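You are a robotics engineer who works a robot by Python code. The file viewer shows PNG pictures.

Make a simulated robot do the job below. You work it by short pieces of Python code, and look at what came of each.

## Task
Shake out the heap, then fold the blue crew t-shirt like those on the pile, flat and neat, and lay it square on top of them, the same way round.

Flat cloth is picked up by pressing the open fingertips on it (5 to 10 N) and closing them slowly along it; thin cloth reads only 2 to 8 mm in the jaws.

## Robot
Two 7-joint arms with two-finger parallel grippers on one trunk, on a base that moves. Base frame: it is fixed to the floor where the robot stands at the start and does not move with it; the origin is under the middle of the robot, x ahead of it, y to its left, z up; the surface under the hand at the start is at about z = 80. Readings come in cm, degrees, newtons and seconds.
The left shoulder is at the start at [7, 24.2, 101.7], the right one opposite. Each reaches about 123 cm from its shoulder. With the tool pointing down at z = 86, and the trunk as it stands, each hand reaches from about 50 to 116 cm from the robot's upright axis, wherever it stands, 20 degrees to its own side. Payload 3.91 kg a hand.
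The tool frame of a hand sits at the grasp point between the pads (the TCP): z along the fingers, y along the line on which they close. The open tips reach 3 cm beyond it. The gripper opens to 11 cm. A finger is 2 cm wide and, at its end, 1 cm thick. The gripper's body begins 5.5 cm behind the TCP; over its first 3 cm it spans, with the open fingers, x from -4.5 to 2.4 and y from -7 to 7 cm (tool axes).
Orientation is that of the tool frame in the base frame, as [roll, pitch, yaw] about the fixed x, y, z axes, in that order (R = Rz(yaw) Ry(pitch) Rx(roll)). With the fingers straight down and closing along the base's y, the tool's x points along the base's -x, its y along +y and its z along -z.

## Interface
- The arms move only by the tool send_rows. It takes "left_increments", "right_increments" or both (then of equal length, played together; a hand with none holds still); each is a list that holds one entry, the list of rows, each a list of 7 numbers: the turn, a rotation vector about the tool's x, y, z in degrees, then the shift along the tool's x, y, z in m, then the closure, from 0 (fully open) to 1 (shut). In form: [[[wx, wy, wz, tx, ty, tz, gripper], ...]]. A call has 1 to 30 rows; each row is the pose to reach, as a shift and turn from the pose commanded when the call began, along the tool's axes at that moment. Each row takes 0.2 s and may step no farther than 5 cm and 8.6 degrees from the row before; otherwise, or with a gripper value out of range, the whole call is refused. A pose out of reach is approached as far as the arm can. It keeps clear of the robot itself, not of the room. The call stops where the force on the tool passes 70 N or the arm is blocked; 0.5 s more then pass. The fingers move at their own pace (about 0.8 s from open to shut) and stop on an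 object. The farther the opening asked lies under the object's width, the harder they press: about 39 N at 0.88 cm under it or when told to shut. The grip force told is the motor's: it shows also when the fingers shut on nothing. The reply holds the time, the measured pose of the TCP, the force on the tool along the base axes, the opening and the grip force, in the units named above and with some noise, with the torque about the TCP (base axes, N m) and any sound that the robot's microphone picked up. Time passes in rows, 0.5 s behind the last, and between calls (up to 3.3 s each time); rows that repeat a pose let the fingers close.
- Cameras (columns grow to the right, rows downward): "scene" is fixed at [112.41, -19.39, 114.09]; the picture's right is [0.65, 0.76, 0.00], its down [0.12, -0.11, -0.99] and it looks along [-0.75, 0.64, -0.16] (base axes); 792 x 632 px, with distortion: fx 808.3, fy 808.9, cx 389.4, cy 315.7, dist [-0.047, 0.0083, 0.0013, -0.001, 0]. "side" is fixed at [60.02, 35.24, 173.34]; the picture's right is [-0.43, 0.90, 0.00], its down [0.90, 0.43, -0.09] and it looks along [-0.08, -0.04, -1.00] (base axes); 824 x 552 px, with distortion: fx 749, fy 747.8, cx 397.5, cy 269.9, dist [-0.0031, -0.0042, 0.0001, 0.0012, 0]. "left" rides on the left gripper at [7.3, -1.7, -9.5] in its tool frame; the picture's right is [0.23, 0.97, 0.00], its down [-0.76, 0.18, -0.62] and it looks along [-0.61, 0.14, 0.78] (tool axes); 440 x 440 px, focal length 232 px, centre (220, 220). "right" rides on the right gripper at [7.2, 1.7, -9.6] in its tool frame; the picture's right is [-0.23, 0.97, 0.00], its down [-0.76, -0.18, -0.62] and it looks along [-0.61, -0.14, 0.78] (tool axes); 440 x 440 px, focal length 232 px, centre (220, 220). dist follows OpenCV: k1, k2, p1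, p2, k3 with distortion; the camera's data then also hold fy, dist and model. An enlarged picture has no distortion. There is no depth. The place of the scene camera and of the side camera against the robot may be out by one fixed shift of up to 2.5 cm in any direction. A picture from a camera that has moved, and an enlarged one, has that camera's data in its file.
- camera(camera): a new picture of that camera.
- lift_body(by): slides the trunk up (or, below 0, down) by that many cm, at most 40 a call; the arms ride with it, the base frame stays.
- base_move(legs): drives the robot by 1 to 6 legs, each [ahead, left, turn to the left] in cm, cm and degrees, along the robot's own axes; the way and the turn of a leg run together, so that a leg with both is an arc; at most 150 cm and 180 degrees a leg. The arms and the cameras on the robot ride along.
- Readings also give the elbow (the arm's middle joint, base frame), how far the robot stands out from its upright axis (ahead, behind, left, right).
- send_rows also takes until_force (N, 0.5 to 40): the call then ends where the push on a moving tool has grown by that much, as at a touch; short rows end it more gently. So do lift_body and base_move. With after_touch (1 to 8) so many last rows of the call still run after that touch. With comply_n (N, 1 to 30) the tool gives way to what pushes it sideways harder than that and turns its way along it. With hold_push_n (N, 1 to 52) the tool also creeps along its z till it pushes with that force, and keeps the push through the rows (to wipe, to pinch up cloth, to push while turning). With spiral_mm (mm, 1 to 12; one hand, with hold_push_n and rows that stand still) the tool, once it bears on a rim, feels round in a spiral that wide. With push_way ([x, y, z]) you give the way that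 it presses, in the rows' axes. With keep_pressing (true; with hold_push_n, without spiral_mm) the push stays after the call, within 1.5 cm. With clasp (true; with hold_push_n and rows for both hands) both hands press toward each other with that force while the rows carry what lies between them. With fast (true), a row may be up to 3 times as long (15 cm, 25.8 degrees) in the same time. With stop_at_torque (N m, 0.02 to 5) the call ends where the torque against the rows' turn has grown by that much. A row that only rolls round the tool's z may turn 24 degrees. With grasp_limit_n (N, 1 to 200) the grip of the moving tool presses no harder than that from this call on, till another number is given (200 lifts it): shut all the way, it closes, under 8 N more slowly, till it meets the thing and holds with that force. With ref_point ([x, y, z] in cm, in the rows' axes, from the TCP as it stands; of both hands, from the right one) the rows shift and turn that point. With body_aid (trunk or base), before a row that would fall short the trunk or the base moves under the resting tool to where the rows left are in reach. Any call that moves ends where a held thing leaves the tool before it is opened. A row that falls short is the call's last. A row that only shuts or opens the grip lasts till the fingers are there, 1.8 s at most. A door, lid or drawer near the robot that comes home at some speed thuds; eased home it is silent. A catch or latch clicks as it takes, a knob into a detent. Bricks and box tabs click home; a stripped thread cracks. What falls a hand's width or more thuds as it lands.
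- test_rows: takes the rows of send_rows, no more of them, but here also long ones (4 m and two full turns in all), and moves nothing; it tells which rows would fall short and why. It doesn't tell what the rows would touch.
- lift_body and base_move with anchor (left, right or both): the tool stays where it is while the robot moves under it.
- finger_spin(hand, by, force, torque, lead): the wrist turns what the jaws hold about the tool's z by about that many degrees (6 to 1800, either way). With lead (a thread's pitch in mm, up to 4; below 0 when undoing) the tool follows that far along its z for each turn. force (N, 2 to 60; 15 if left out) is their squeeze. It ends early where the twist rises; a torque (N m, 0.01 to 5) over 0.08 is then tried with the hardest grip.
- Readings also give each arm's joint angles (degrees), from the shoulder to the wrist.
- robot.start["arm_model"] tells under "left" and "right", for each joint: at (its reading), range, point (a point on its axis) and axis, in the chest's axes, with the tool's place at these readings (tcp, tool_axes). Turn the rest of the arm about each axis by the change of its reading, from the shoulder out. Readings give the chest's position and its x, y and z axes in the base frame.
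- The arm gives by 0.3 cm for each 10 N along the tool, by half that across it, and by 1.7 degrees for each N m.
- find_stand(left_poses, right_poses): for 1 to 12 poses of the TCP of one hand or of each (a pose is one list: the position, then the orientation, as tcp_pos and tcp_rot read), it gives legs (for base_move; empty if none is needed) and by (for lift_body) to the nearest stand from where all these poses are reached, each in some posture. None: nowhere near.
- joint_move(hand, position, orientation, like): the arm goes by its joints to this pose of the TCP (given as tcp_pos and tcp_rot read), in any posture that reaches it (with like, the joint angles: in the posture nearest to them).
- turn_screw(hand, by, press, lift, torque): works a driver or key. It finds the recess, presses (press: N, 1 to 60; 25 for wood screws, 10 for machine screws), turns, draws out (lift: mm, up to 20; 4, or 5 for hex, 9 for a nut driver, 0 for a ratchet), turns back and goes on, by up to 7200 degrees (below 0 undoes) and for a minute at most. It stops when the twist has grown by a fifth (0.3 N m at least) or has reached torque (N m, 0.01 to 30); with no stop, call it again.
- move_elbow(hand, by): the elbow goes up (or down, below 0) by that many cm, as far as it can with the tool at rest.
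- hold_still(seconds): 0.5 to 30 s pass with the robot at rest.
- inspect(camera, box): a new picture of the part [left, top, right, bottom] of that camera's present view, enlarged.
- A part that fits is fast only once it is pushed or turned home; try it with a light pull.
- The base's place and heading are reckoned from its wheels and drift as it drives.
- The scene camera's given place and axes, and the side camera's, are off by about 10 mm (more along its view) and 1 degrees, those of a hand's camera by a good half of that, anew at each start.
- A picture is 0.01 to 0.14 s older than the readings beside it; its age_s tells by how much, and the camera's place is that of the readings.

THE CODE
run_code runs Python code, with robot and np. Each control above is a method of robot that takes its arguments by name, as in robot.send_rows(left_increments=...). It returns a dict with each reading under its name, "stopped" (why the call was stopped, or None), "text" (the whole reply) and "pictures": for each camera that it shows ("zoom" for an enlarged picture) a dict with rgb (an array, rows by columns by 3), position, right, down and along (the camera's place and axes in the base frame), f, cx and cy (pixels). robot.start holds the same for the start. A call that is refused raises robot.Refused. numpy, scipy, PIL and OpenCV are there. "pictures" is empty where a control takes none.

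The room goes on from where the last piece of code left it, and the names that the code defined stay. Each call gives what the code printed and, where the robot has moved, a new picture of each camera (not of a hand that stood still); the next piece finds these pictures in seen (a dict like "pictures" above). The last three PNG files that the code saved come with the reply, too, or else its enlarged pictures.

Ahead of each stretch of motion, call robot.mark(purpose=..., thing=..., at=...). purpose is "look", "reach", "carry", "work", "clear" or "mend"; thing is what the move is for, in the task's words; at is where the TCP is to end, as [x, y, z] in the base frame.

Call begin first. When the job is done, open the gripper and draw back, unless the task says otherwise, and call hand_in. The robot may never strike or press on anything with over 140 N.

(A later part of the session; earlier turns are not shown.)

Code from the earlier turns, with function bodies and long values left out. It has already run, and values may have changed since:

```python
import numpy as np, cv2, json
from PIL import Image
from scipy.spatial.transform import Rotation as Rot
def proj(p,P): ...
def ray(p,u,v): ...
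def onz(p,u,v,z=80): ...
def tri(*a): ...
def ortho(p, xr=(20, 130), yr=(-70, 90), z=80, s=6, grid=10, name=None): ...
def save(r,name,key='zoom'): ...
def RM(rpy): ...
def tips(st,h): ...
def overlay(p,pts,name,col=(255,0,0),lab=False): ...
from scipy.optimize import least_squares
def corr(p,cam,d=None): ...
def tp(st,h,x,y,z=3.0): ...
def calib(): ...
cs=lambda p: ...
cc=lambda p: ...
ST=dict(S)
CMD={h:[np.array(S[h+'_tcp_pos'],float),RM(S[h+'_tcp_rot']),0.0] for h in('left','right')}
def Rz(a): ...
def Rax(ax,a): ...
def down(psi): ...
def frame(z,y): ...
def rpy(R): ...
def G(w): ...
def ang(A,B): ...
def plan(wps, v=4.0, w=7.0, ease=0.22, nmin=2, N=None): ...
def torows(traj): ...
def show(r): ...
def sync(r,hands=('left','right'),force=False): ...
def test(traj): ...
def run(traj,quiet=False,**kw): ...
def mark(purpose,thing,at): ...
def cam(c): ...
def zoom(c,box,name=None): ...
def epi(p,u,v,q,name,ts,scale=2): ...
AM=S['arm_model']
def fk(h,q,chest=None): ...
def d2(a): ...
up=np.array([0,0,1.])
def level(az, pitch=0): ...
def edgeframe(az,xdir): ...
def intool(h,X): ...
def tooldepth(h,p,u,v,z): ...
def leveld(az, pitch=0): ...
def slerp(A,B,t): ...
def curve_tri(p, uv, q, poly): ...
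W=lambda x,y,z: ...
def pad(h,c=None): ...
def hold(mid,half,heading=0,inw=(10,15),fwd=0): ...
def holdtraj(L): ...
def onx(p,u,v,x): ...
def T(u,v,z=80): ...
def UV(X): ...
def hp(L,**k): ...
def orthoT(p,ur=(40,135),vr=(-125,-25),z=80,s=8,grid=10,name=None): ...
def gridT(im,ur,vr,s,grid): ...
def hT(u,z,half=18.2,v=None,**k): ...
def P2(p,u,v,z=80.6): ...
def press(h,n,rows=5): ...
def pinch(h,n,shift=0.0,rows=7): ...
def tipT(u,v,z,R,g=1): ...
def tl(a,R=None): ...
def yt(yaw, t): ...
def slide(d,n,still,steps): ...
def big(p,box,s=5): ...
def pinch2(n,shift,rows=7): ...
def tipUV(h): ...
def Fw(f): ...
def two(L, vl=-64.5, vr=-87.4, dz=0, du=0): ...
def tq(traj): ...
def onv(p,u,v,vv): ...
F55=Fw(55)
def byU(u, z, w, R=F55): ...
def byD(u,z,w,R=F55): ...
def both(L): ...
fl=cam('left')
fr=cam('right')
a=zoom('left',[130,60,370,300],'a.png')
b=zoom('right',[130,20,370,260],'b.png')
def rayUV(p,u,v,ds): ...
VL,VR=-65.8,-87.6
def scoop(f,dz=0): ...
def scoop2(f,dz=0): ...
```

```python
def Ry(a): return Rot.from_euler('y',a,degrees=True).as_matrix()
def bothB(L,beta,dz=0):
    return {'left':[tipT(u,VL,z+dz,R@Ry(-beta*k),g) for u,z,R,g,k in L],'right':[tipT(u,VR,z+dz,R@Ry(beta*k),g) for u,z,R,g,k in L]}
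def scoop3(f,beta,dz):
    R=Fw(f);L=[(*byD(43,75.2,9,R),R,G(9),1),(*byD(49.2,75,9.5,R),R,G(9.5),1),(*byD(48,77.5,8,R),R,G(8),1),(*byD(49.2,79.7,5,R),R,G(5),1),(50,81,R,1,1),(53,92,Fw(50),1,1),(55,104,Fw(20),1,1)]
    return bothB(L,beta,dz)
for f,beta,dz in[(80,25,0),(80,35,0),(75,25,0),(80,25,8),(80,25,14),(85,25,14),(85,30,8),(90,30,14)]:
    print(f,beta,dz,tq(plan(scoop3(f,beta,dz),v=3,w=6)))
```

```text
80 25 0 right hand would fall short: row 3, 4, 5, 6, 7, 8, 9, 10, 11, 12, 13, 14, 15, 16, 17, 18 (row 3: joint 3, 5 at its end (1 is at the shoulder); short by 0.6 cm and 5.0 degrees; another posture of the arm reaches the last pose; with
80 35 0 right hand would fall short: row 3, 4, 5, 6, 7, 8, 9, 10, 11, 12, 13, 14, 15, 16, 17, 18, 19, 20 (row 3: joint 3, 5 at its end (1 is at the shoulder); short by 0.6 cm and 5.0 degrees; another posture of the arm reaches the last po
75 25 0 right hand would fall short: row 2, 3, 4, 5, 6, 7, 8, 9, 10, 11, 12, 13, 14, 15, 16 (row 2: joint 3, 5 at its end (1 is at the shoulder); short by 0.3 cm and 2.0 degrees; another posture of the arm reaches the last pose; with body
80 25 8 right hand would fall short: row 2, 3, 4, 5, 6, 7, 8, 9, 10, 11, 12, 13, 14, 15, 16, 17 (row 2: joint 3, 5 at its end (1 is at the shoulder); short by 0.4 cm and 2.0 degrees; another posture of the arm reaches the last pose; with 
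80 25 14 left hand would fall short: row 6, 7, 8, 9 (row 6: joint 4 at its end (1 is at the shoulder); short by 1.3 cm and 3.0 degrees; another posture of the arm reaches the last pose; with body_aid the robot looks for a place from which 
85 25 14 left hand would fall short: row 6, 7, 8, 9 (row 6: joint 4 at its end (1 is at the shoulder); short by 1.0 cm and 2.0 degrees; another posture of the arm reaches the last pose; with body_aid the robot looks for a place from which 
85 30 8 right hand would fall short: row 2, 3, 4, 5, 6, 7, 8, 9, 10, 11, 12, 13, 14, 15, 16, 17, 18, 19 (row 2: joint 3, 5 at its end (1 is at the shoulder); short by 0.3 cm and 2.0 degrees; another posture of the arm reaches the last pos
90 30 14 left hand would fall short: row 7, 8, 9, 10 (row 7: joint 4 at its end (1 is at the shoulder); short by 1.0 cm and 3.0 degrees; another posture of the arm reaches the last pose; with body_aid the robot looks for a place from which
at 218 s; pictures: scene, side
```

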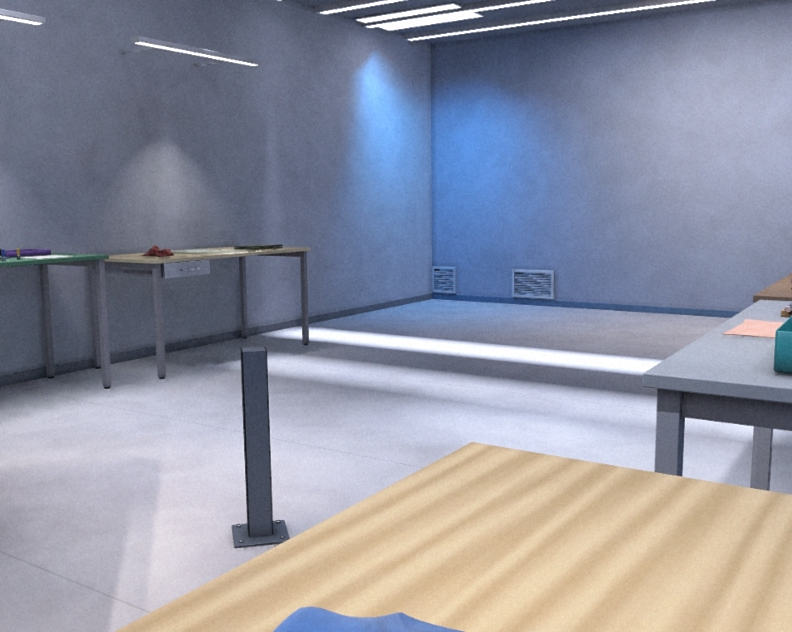

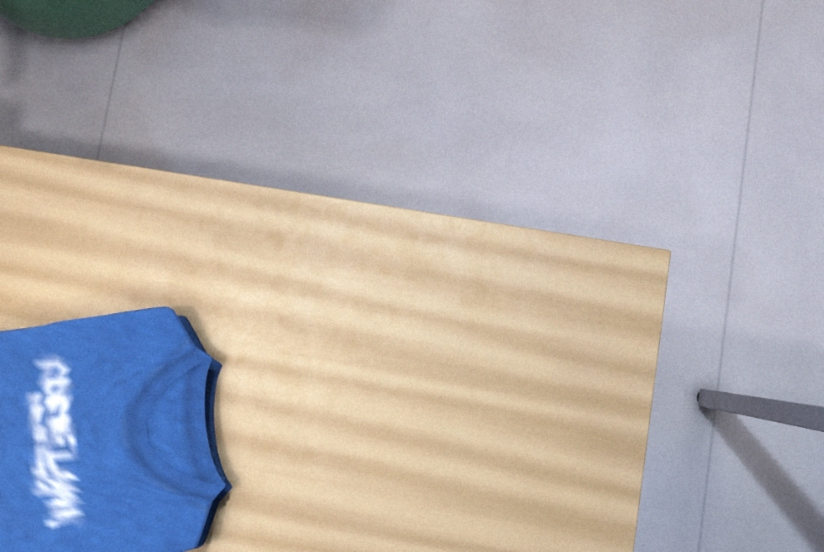

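```python
def ik(h,p,R,q0,ez=None,chest=None):
    rg=np.array(AM[h]['range'])
    def f(q):
        P,Tt,pts=fk(h,q,chest);r=list(P-p)+list(Rot.from_matrix(R.T@Tt).as_rotvec()*30)
        if ez is not None:r.append((pts[3][2]-ez)*0.3)
        else:r+=list((q-q0)*0.002)
        return r
    o=least_squares(f,np.clip(q0,rg[:,0]+.01,rg[:,1]-.01),bounds=(rg[:,0],rg[:,1]))
    return o.x,np.linalg.norm(o.fun[:6]),fk(h,o.x,chest)[2]
for h in('right','left'):
    q=np.array(ST[h+'_joint angles'],float);print(h,'now')
    qs={}
    for ez in(128,118,108,98,88,78):
        q,e,pts=ik(h,CMD[h][0],CMD[h][1],q,ez);qs[ez]=q;print(ez,q.round(0),round(e,2),UV(pts[3]).round(0))
    for beta in(0,25):
        p,R,g=scoop3(80,beta,0)[h][1];print(' scoop',beta)
        for ez in qs:
            q,e,pts=ik(h,p,R,qs[ez],ez);print(' ',ez,q.round(0),round(e,2),UV(pts[3]).round(0))
```

```text
right now
128 [ 110.   25. -146.  140. -164.   83.   49.] 0.06 [  37. -121.  128.]
118 [ 100.   35. -133.  140. -164.   87.   34.] 0.94 [  35. -129.  119.]
108 [  89.   42. -119.  140. -164.   90.   21.] 1.93 [  32. -134.  111.]
98 [  75.   46. -103.  140. -164.   91.    9.] 2.99 [  28. -137.  103.]
88 [  61.   48.  -86.  140. -164.   93.   -2.] 4.1 [  24. -138.   95.]
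78 [  46.   47.  -69.  140. -164.   93.  -14.] 5.25 [  19. -137.   87.]
 scoop 0
  128 [ 107.   12. -147.  129. -164.  100.   58.] 6.31 [  41. -110.  127.]
  118 [ 106.   12. -147.  129. -164.  102.   58.] 6.35 [  41. -109.  125.]
  108 [ 105.   11. -147.  128. -164.  103.   59.] 6.53 [  42. -109.  124.]
  98 [ 104.   11. -147.  128. -164.  105.   59.] 6.83 [  42. -109.  123.]
  88 [ 103.   10. -147.  127. -164.  106.   59.] 7.24 [  42. -108.  122.]
  78 [ -12.  -23.    1.  129. -164.   36. -126.] 4.45 [-18. -79.  64.]
 scoop 25
  128 [ 114.   14. -147.  132. -164.   82.   53.] 16.49 [  39. -111.  133.]
  118 [  37.   59.  -59.  129. -164.   35.  -34.] 10.04 [   9. -145.   90.]
  108 [  22.   53.  -44.  129. -164.   34.  -44.] 8.05 [   5. -142.   82.]
  98 [  12.   46.  -34.  129. -164.   33.  -54.] 6.08 [   0. -138.   76.]
  88 [   5.   38.  -27.  129. -164.   34.  -63.] 4.14 [  -4. -132.   70.]
  78 [   1.   30.  -21.  129. -164.   35.  -71.] 2.31 [  -7. -126.   66.]
left now
128 [ 110.   23. -144.  139.   17.  -83.   50.] 0.0 [ 38. -33. 128.]
118 [  98.   34. -132.  139.   14.  -88.   34.] 0.0 [ 35. -24. 118.]
108 [  84.   42. -117.  139.   10.  -91.   20.] 0.0 [ 31. -18. 108.]
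98 [ 68.  46. -99. 139.   6. -93.   7.] 0.0 [ 26. -16.  98.]
88 [ 49.  46. -80. 139.   2. -94.  -7.] 0.0 [ 20. -16.  88.]
78 [ 31.  41. -61. 139.  -3. -93. -22.] 0.0 [ 13. -19.  78.]
 scoop 0
  128 [ 103.   20. -147.  130.   -3.  -99.   52.] 0.73 [ 40. -35. 122.]
  118 [  98.   25. -142.  129.   -8.  -99.   45.] 0.0 [ 39. -31. 118.]
  108 [  86.   36. -127.  129.  -16.  -96.   29.] 0.0 [ 34. -23. 108.]
  98 [  70.   43. -109.  129.  -23.  -91.   15.] 0.0 [ 28. -18.  98.]
  88 [ 51.  45. -88. 129. -28. -85.   2.] 0.0 [ 21. -16.  88.]
  78 [ 31.  41. -66. 129. -32. -77. -12.] 0.0 [ 13. -19.  78.]
 scoop 25
  128 [ 102.   36. -147.  129.  -32.  -73.   47.] 0.81 [ 34. -22. 120.]
  118 [  99.   37. -145.  129.  -34.  -72.   46.] 0.0 [ 33. -21. 118.]
  108 [  84.   49. -126.  129.  -35.  -63.   31.] 0.0 [ 27. -13. 108.]
  98 [  64.   55. -102.  129.  -33.  -54.   16.] 0.0 [ 20. -10.  98.]
  88 [ 40.  54. -75. 129. -29. -47.  -0.] 0.0 [ 12. -10.  88.]
  78 [ 19.  47. -50. 129. -19. -40. -21.] 0.0 [  4. -14.  78.]
at 218 s; pictures: none, as the robot has not moved
```

```python
mark('reach','folded blue crew t-shirt (both corners, all layers)',T(46.5,-76.7,82))
pa,pb=a,b
R=F55
tr=plan(both([(*byD(41,76,8,R),R,G(8)),(*byD(45.5,74.4,11,R),R,0)]),v=1.6)
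t=test(tr);assert 'every row' in t['text']
r=run(tr)
a=zoom('left',[100,50,340,290],'a.png');b=zoom('right',[100,50,340,290],'b.png')
```

```text
6 rows: every row is in reach
t 219.8 stopped: None
  left [63.49, -49.41, 80.53] [125.2, -0.1, 106.9] F [-0.1, 0.0, -0.2] w 11.0 gf 0.1 q [92.2, 38.2, -122.7, 132.9, 13.8, -83.4, 24.2] el [37.9, -10.0, 113.3]
  right [69.68, -70.36, 80.54] [125.1, 0.3, 106.8] F [-0.3, 0.0, -0.5] w 11.0 gf 0.0 q [108.5, 27.9, -142.1, 133.6, -163.8, 77.8, 42.6] el [70.6, -107.6, 126.3]
at 220 s; pictures: scene, right, left, side, a.png, b.png
```

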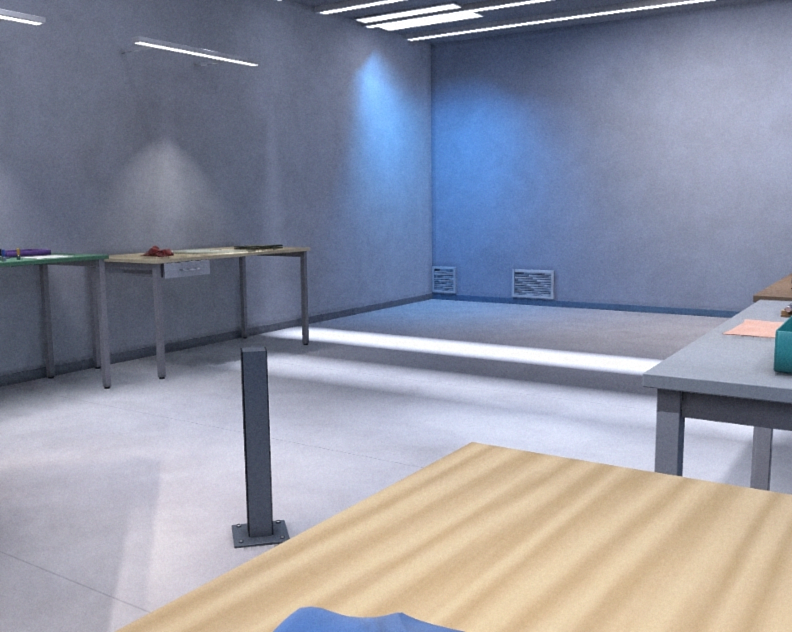

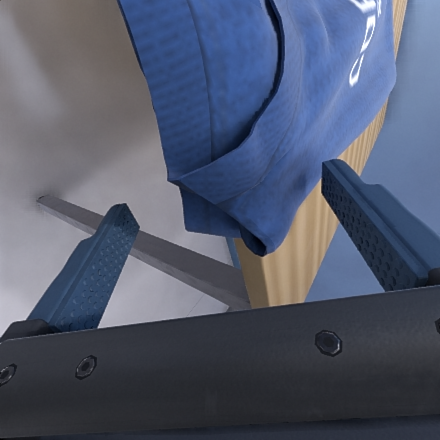

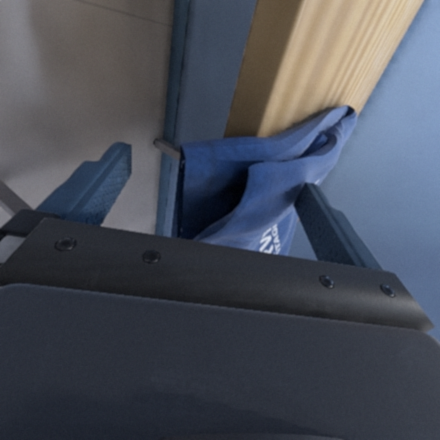

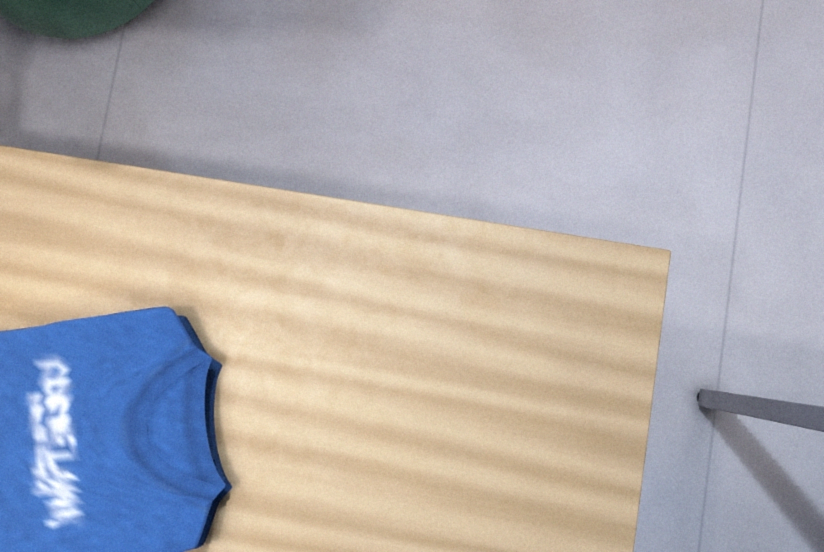

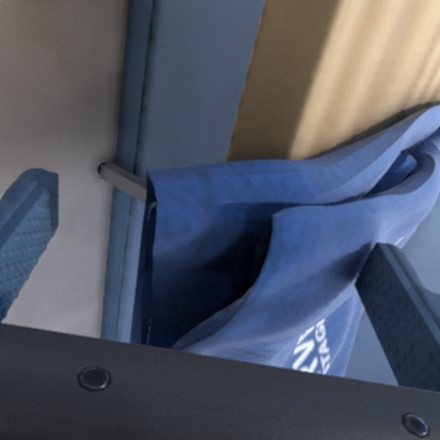

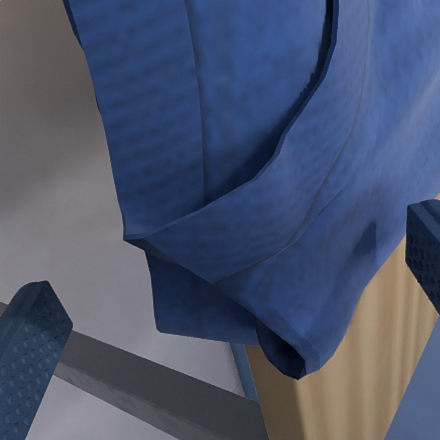

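```python
def tU(*x): X,e=tri(*x);return UV(X),round(float(e[0]),2)
print('hemL',tU((pa,175,124),(a,148,172)),'shL',tU((pa,267,151),(a,274,213)))
print('hemR',tU((pb,171,288),(b,157,332)),'shR',tU((pb,295,303),(b,299,379)),'neckR',tU((pb,176,160),(b,124,238)),'neckbase',tU((pb,240,208),(b,214,283)))
print('edge',UV(onz(a,297,155,80)),UV(onz(a,333,0,80)),UV(onz(b,275,370,80)),UV(onz(b,288,439,80)))
print(UV(a['position']),UV(b['position']),tipUV('left'),tipUV('right'))
```

```text
hemL (array([ 46.85, -63.9 ,  76.72]), 0.01) shL (array([ 47.71, -63.61,  80.7 ]), 0.02)
hemR (array([ 47.2 , -89.82,  76.34]), 0.05) shR (array([ 47.18, -89.74,  82.03]), 0.09) neckR (array([ 44.93, -83.99,  79.78]), 0.13) neckbase (array([ 45.95, -85.7 ,  80.98]), 0.02)
edge [ 49.85 -62.54  80.  ] [ 48.74 -58.64  80.  ] [ 48.68 -91.7   80.  ] [ 48.57 -95.78  80.  ]
[ 36.95 -58.65  84.9 ] [ 40.33 -80.47  86.5 ] [ 48.65 -65.8   78.91] [ 48.65 -87.6   78.91]
at 220 s; pictures: none, as the robot has not moved
```

```python
R=F55
L=[(47.5,74.0,11),(49.4,74.0,11),(49.2,75.0,11),(48.2,76.7,10),(47.9,78.8,8.5),(48.3,80.3,7),(49.2,80.6,6)]
tr=plan(both([(*byD(u,z,w,R),R,G(w)) for u,z,w in L]),v=0.9,ease=0.12)
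t=test(tr);assert 'every row' in t['text']
r=run(tr)
a=zoom('left',[120,80,320,280],'a.png');b=zoom('right',[120,80,320,280],'b.png')
```

```text
13 rows: every row is in reach
t 222.7 stopped: None
  left [65.64, -48.82, 84.7] [125.1, 0.1, 106.8] F [-0.2, 0.2, -0.1] w 6.0 gf 0.1 q [96.4, 38.9, -121.2, 132.6, 18.5, -81.1, 22.2] el [37.3, -9.7, 116.7]
  right [71.9, -69.76, 84.65] [125.1, 0.0, 106.8] F [-0.6, 0.1, -0.4] w 5.99 gf 0.0 q [103.7, 37.0, -129.8, 133.2, -161.1, 78.1, 28.6] el [69.6, -115.2, 122.0]
at 223 s; pictures: scene, right, left, side, a.png, b.png
```

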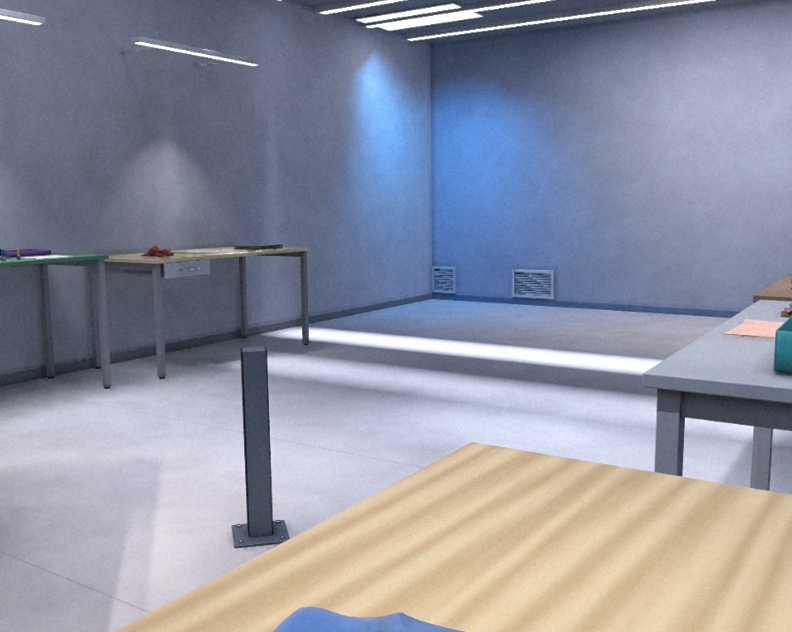

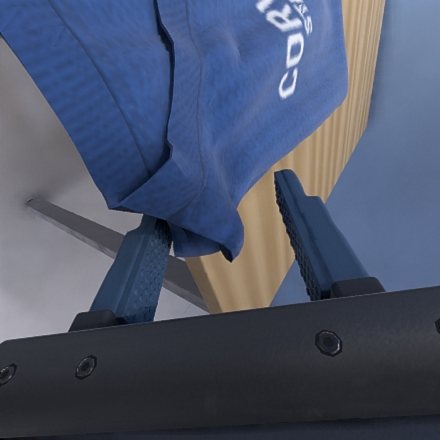

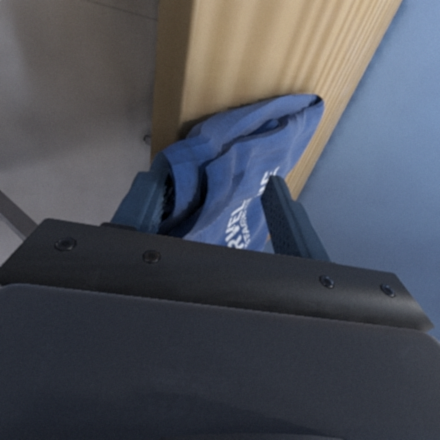

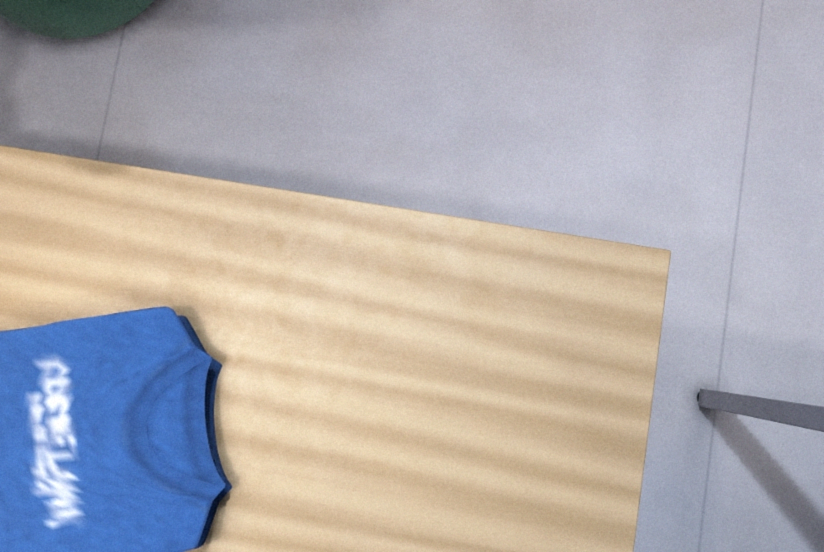

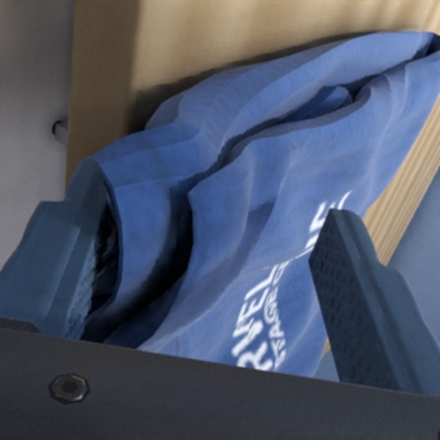

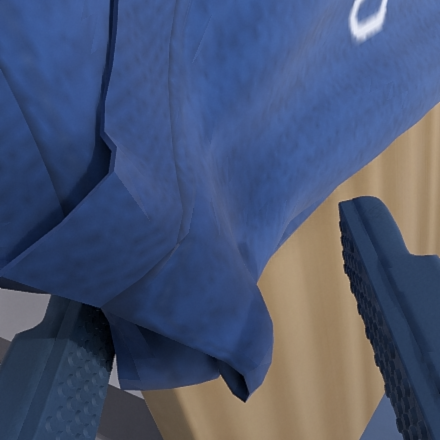

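```python
def vtool(h,p,u,v,vv):
    X=onv(p,u,v,vv);return X,intool(h,T(*X))
for nm,h,p,u,v,vs in[('hemL','left',a,100,163,(-63.3,-63.9)),('flapL','left',a,120,260,(-65.5,-66.5)),('shL','left',a,190,195,(-63.3,-63.9)),('kinkL','left',a,200,125,(-63,)),('hemR','right',b,120,388,(-89.8,-90.3)),('shR','right',b,246,401,(-89.7,)),('neckbaseR','right',b,103,307,(-85.7,))]:
    for vv in vs: print(nm,*vtool(h,p,u,v,vv))
a2=zoom('left',[135,125,235,235],'a.png');b2=zoom('right',[140,185,250,285],'b.png')
for n,p in(('a.png',a2),('b.png',b2)):
    Image.fromarray(np.clip((cv2.resize(p['rgb'],None,fx=2,fy=2,interpolation=cv2.INTER_CUBIC)/255.)**0.6*255,0,255).astype(np.uint8)).save(n)
```

```text
hemL [ 46.33 -63.3   82.4 ] [ 2.5  -3.17 -0.38]
hemL [ 47.26 -63.9   81.54] [ 1.9  -3.34  0.87]
flapL [ 46.68 -65.5   82.94] [ 0.3  -2.53 -0.4 ]
flapL [ 47.78 -66.5   82.04] [-0.7  -2.63  1.01]
shL [ 46.95 -63.3   84.21] [ 2.5  -1.33 -0.92]
shL [ 47.96 -63.9   83.59] [ 1.9  -1.27  0.27]
kinkL [ 49.47 -63.    82.5 ] [ 2.8  -1.29  2.13]
hemR [ 47.44 -89.8   81.31] [-2.2  -3.43  1.15]
hemR [ 47.7 -90.3  80.8] [-2.7  -3.7   1.66]
shR [ 48.38 -89.7   84.77] [-2.1  -0.06 -0.07]
neckbaseR [ 46.64 -85.7   83.69] [ 1.9  -1.94 -0.87]
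at 223 s; pictures: a.png, b.png
```

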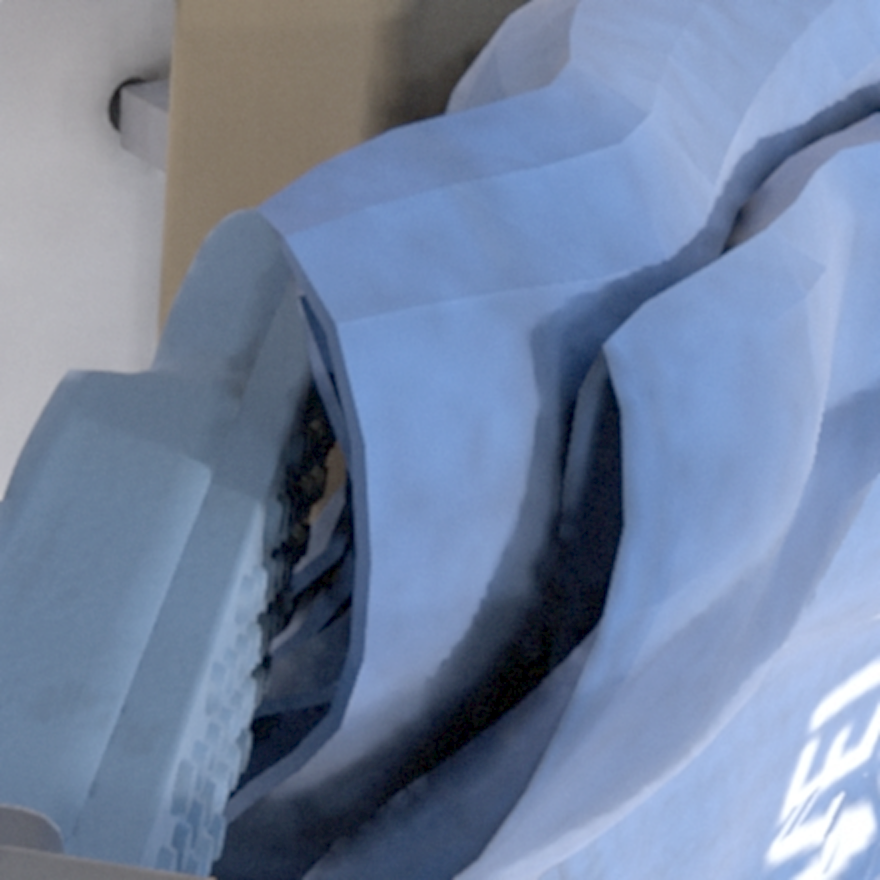

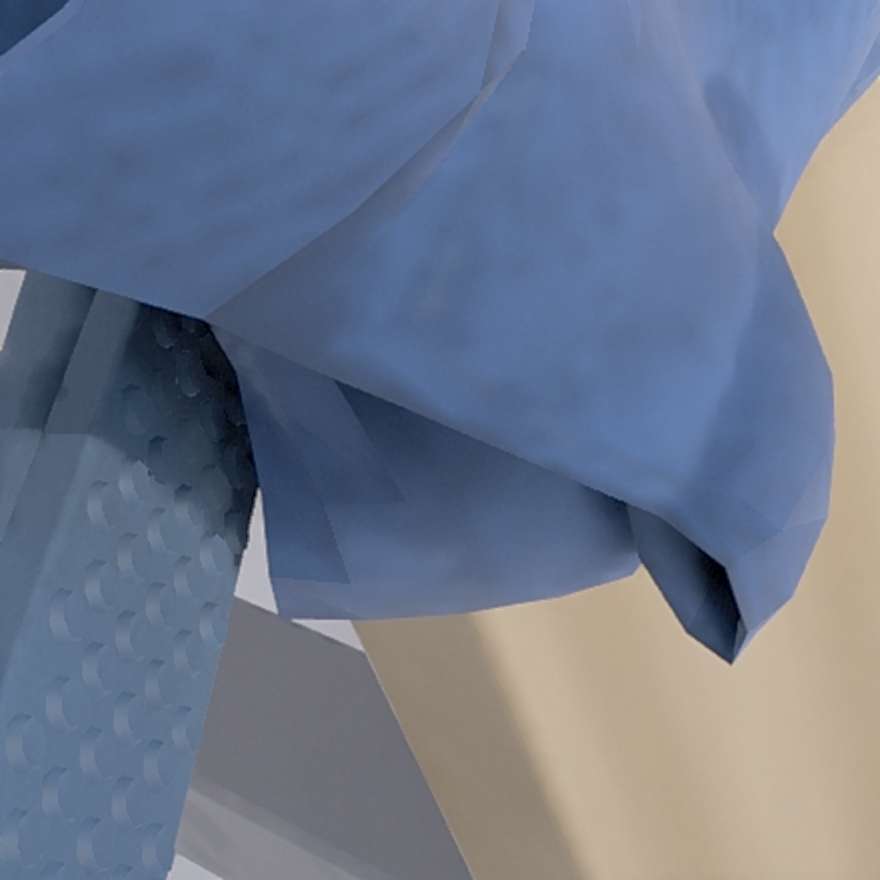

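```python
L=[(49.0,80.75,5.2),(48.75,80.95,4.4),(48.7,81.0,3.6),(48.7,81.0,2.8),(48.7,81.0,2.1),(48.7,81.0,1.5)]
tr=both([(*byD(u,z,w,R),R,G(w)) for u,z,w in L]+[(*byD(48.7,81.0,1.0,R),R,1)]*4)
r=run(tr)
a=zoom('left',[120,80,320,280],'a.png');b=zoom('right',[120,80,320,280],'b.png')
```

```text
t 225.1 stopped: None
  left [63.77, -49.35, 83.1] [124.7, -0.1, 106.7] F [0.8, -0.2, 0.9] w 0.82 gf 38.8 q [94.4, 38.7, -122.0, 133.9, 15.7, -83.3, 23.3] el [37.5, -9.7, 115.1]
  right [70.09, -70.31, 83.12] [124.7, -0.1, 106.9] F [0.5, 0.4, 3.0] w 0.84 gf 36.7 q [101.5, 37.0, -130.3, 134.6, -163.9, 80.4, 29.9] el [69.9, -115.0, 120.3]
at 225 s; pictures: scene, right, left, side, a.png, b.png
```

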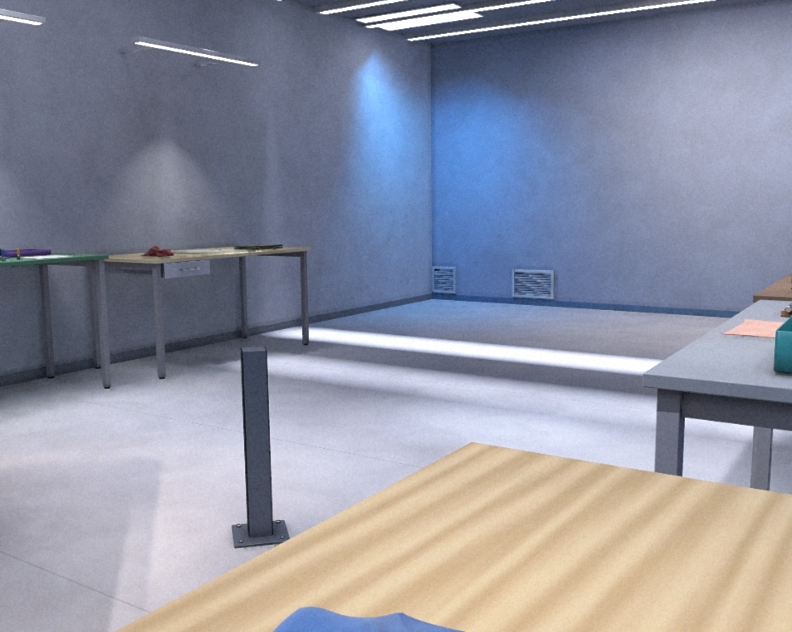

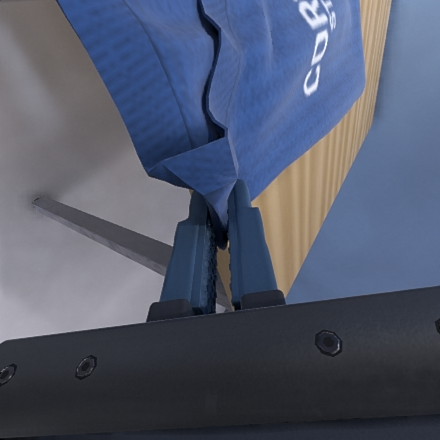

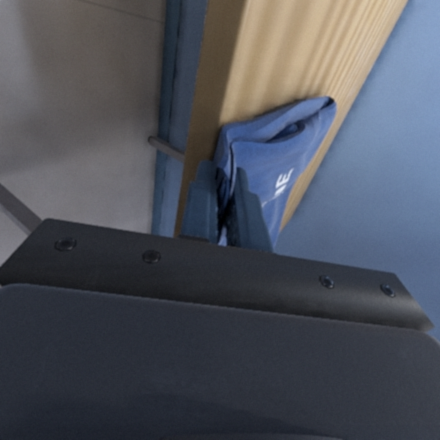

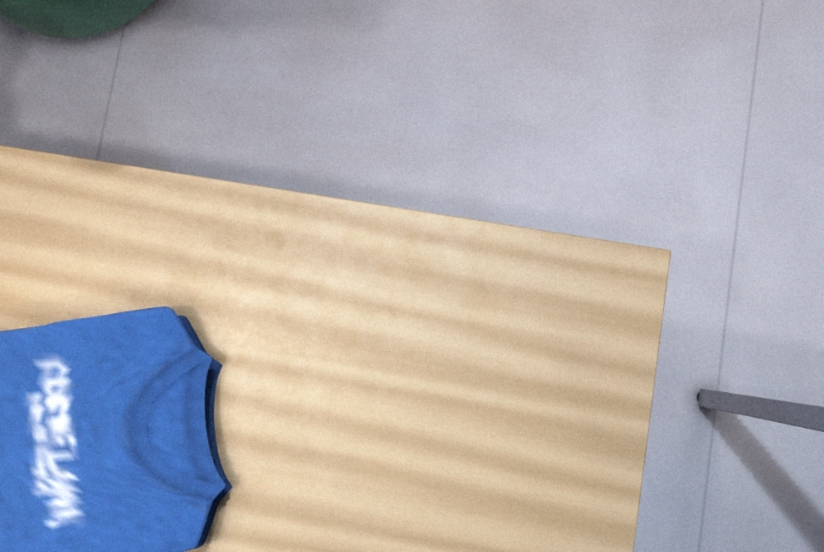

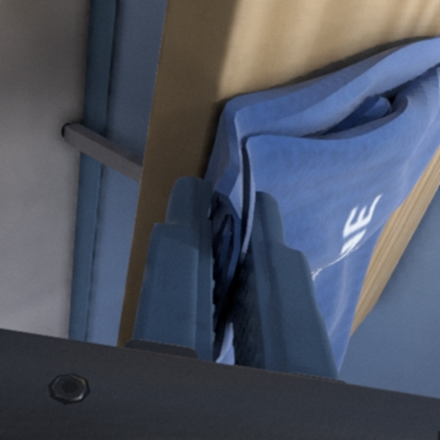

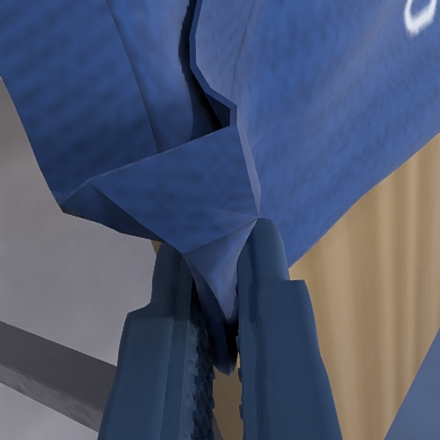

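```python
u0,_,z0=tipUV('left')
tr=plan(both([(52,90,Fw(52),1),(59,103,Fw(36),1),(67,114,Fw(20),1),(70,120,Fw(14),1)]),v=3,w=5)
t=test(tr);assert 'every row' in t['text']
mark('carry','folded blue crew t-shirt (onto the pile)',[79,17.5,88.5])
r=run(tr)
a=zoom('left',[100,40,340,280],'a.png');b=zoom('right',[100,20,340,260],'b.png')
```

```text
20 rows: every row is in reach
t 230.2 stopped: None
  left [85.56, -42.69, 122.78] [166.0, 0.1, 106.8] F [0.2, -0.3, -0.6] w 0.78 gf 37.2 q [118.3, 30.6, -100.9, 86.5, 102.0, -86.9, -35.7] el [38.4, -16.8, 135.9]
  right [91.83, -63.65, 122.74] [165.8, 0.2, 107.0] F [-0.2, 0.2, -0.9] w 0.79 gf 35.2 q [125.3, 30.3, -111.5, 87.3, -71.8, 80.6, -38.0] el [64.2, -110.5, 140.5]
at 231 s; pictures: scene, right, left, side, a.png, b.png
```

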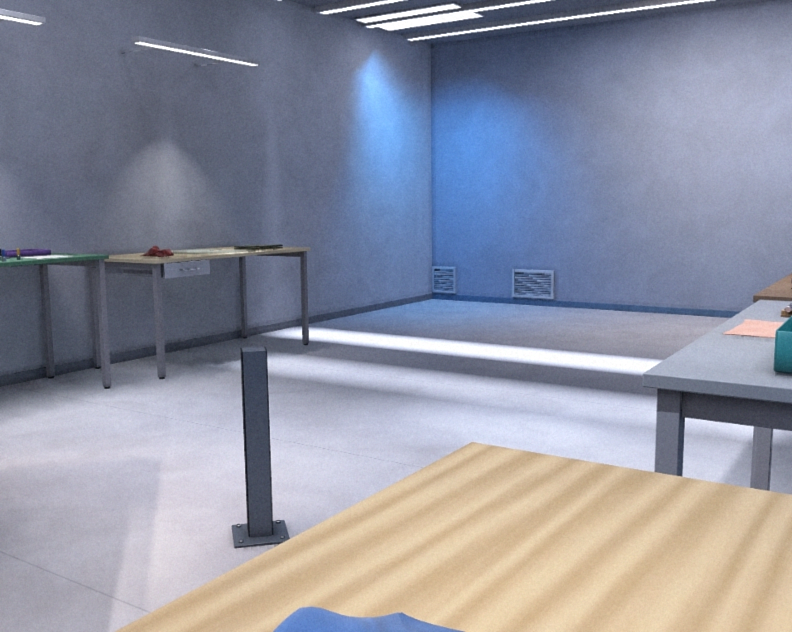

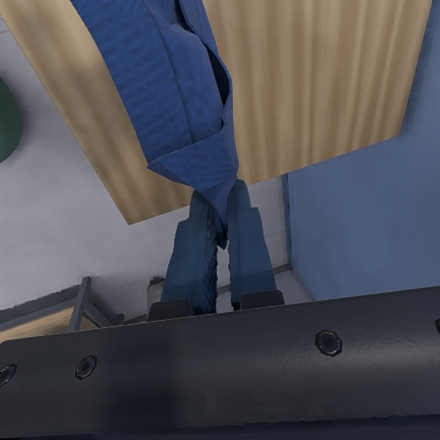

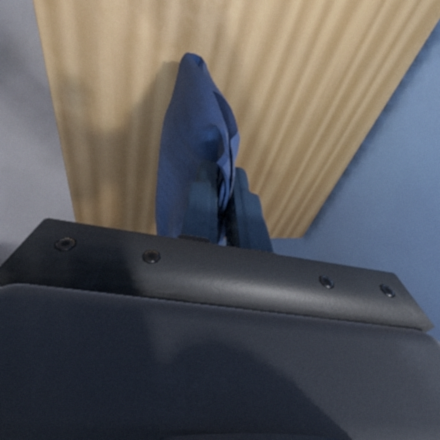

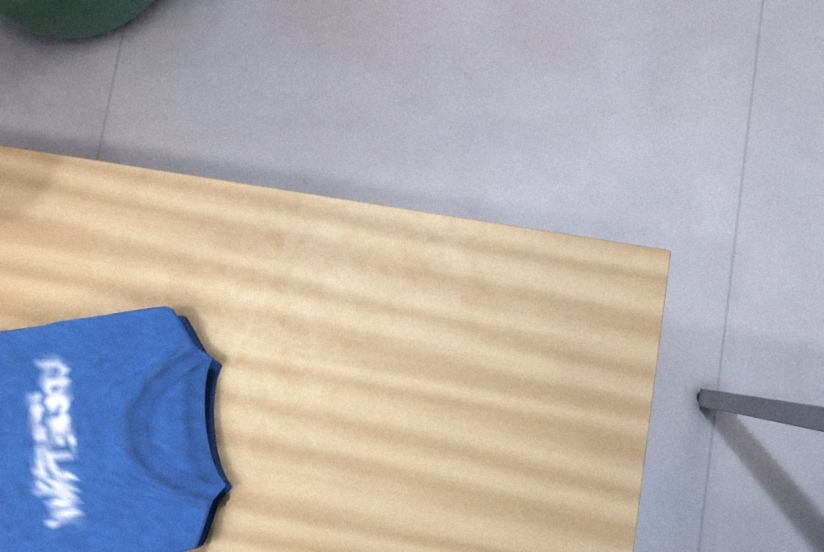

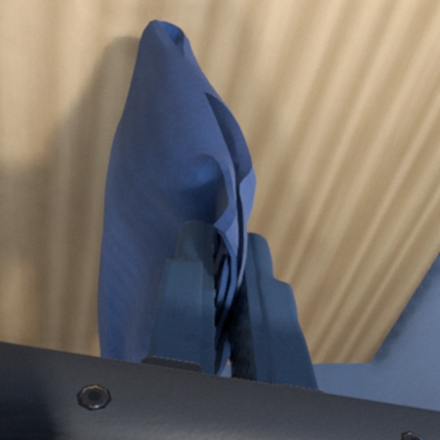

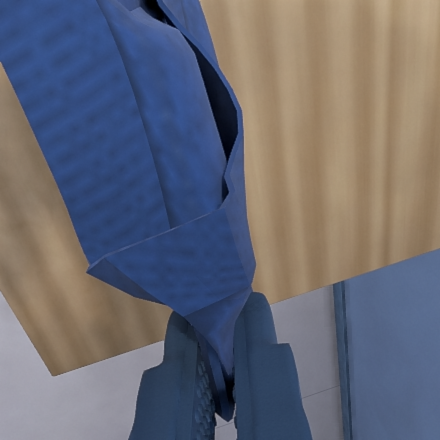

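```python
PA=-56.8;PM=np.array([79.7,16.4,0]);HW=10.9
def onpile(s,z,f,g=1,pa=None,pm=None,dl=0):
    pa=PA if pa is None else pa;pm=PM if pm is None else pm
    F=d2(pa);Lx=d2(pa+90);R=Rax(Lx,-f)@down(pa-90)
    return {h:(pm+s*F+(k*HW+dl)*Lx+z*up-3*R[:,2],R,g) for h,k in(('left',1),('right',-1))}
def seqp(L): return {h:[x[h] for x in L] for h in('left','right')}
LAY=[(31,120,10),(30,112.5,12),(19.5,110,22),(10.5,104,36),(5,96,48),(2.6,90,55),(0,87.5,55),(-7,88,55)]
def emul(wp,bx,by,bh):
    x,y,hd=ST['robot x, y, heading'];M=Rz(hd-bh)
    return {h:[(M@(p-[bx,by,0])+[x,y,0],M@R,g) for p,R,g in L] for h,L in wp.items()}
wp=seqp([onpile(*a) for a in LAY])
for c in[(10,10,0),(10,20,-10),(10,30,-20),(8,40,-25),(15,25,-25),(18,10,-20),(18,0,-10),(20,10,-35)]:
    print(c,round(UV([c[0],c[1],0])[0],1),tq(plan(emul(wp,*c),v=4,w=7)))
```

```text
(10, 10, 0) 12.5 every row is in reach
(10, 20, -10) 15.4 every row is in reach
(10, 30, -20) 18.3 every row is in reach
(8, 40, -25) 19.3 every row is in reach
(15, 25, -25) 21.6 every row is in reach
(18, 10, -20) 20.1 every row is in reach
(18, 0, -10) 17.2 right hand would fall short: row 27, 28 (row 27: the arm would meet the robot's body; short by 0.7 cm and 0.0 degrees; the last pose is in reach with the trunk moved by -10.0 cm; with body_aid the robot looks for a place from whic
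(20, 10, -35) 22.0 right hand would fall short: row 24, 25, 26, 27, 28, 29, 30 (row 24: the arm would meet the robot's body; short by 2.5 cm and 2.0 degrees; the last pose is in reach with the trunk moved by -45.0 cm; with body_aid the robot looks f
at 231 s; pictures: scene, side
```

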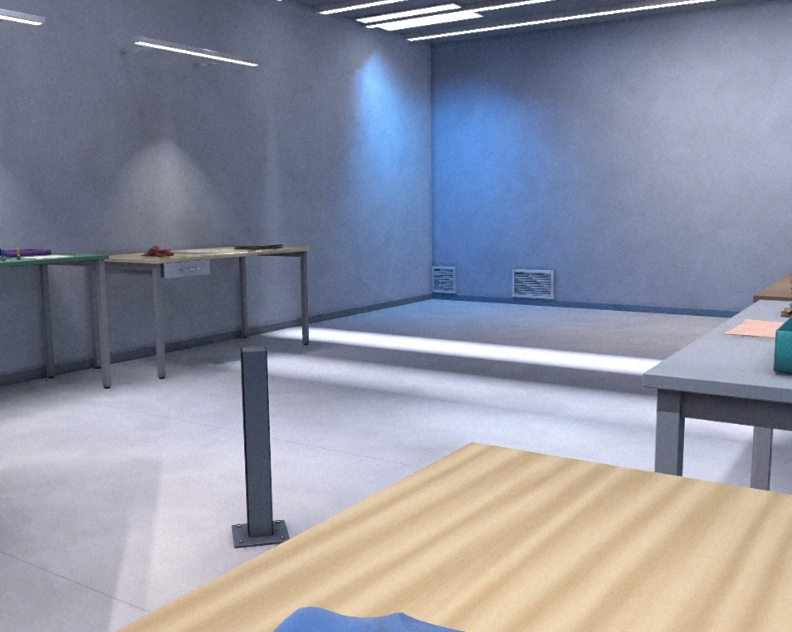

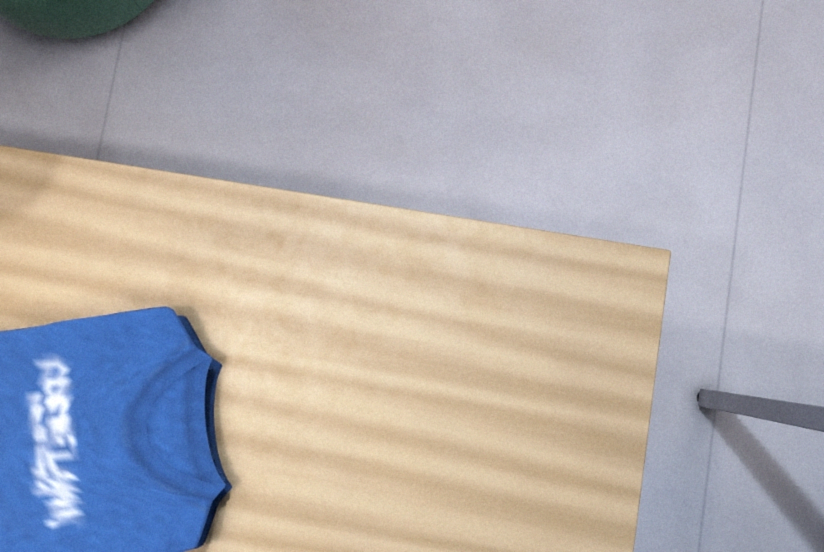

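```python
LAY2=[(31,120,10),(30,112.5,12),(19.5,110,22),(10.5,104,36),(5,96,50),(2.6,90,62),(0,87,68),(-7,87.5,68)]
wp=seqp([onpile(*a) for a in LAY2]);ok=[]
for c in[(8,15,-5),(10,20,-10),(8,25,-12),(10,30,-20)]:
    s=tq(plan(emul(wp,*c),v=4,w=7));print(c,s)
    if 'every row' in s: ok.append(c)
```

```text
(8, 15, -5) every row is in reach
(10, 20, -10) every row is in reach
(8, 25, -12) every row is in reach
(10, 30, -20) every row is in reach
at 231 s; pictures: scene, side
```

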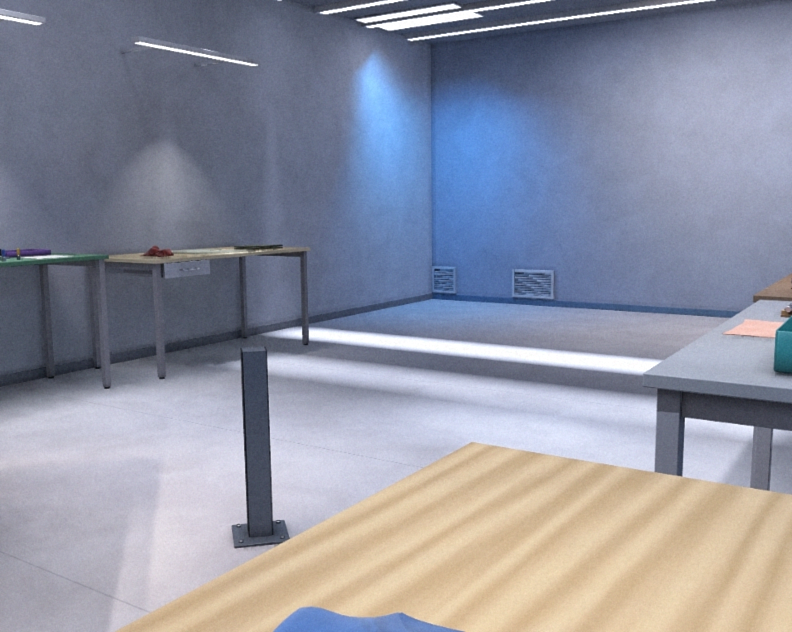

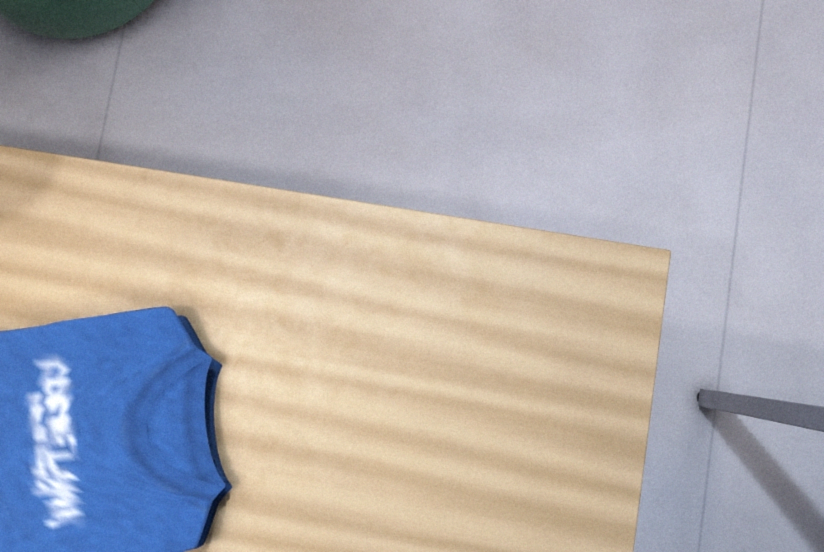

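```python
x,y,hd=ST['robot x, y, heading'];B=np.array([8,18,0.]);dth=-10-hd
leg=Rz(-(hd+dth/2))@(B-[x,y,0]);leg/=np.sinc(np.radians(dth/2)/np.pi)
r=robot.base_move(legs=[[float(leg[0]),float(leg[1]),float(dth)]]);sync(r,force=True);show(r);print(r['robot x, y, heading'])
fl=cam('left');fr=cam('right')
ortho(fl,xr=(60,120),yr=(-25,35),z=85.2,s=12,grid=5,name='a.png');ortho(fr,xr=(60,120),yr=(-25,35),z=85.2,s=12,grid=5,name='b.png')
```

```text
t 236.9 stopped: None
  left [96.84, 12.18, 122.83] [166.1, 0.1, 79.0] F [-0.2, -0.1, -1.1] w 0.77 gf 36.8 q [118.3, 30.6, -100.9, 86.5, 102.1, -87.0, -35.5] el [67.4, 57.2, 136.0]
  right [92.62, -9.29, 122.76] [166.2, -0.2, 78.9] F [-0.1, 0.5, -0.6] w 0.79 gf 35.0 q [125.1, 30.3, -111.4, 87.0, -71.4, 80.8, -38.0] el [46.3, -37.7, 140.4]
[8.7, 19.23, -11.0]
at 237 s; pictures: scene, right, left, side, a.png, b.png
```

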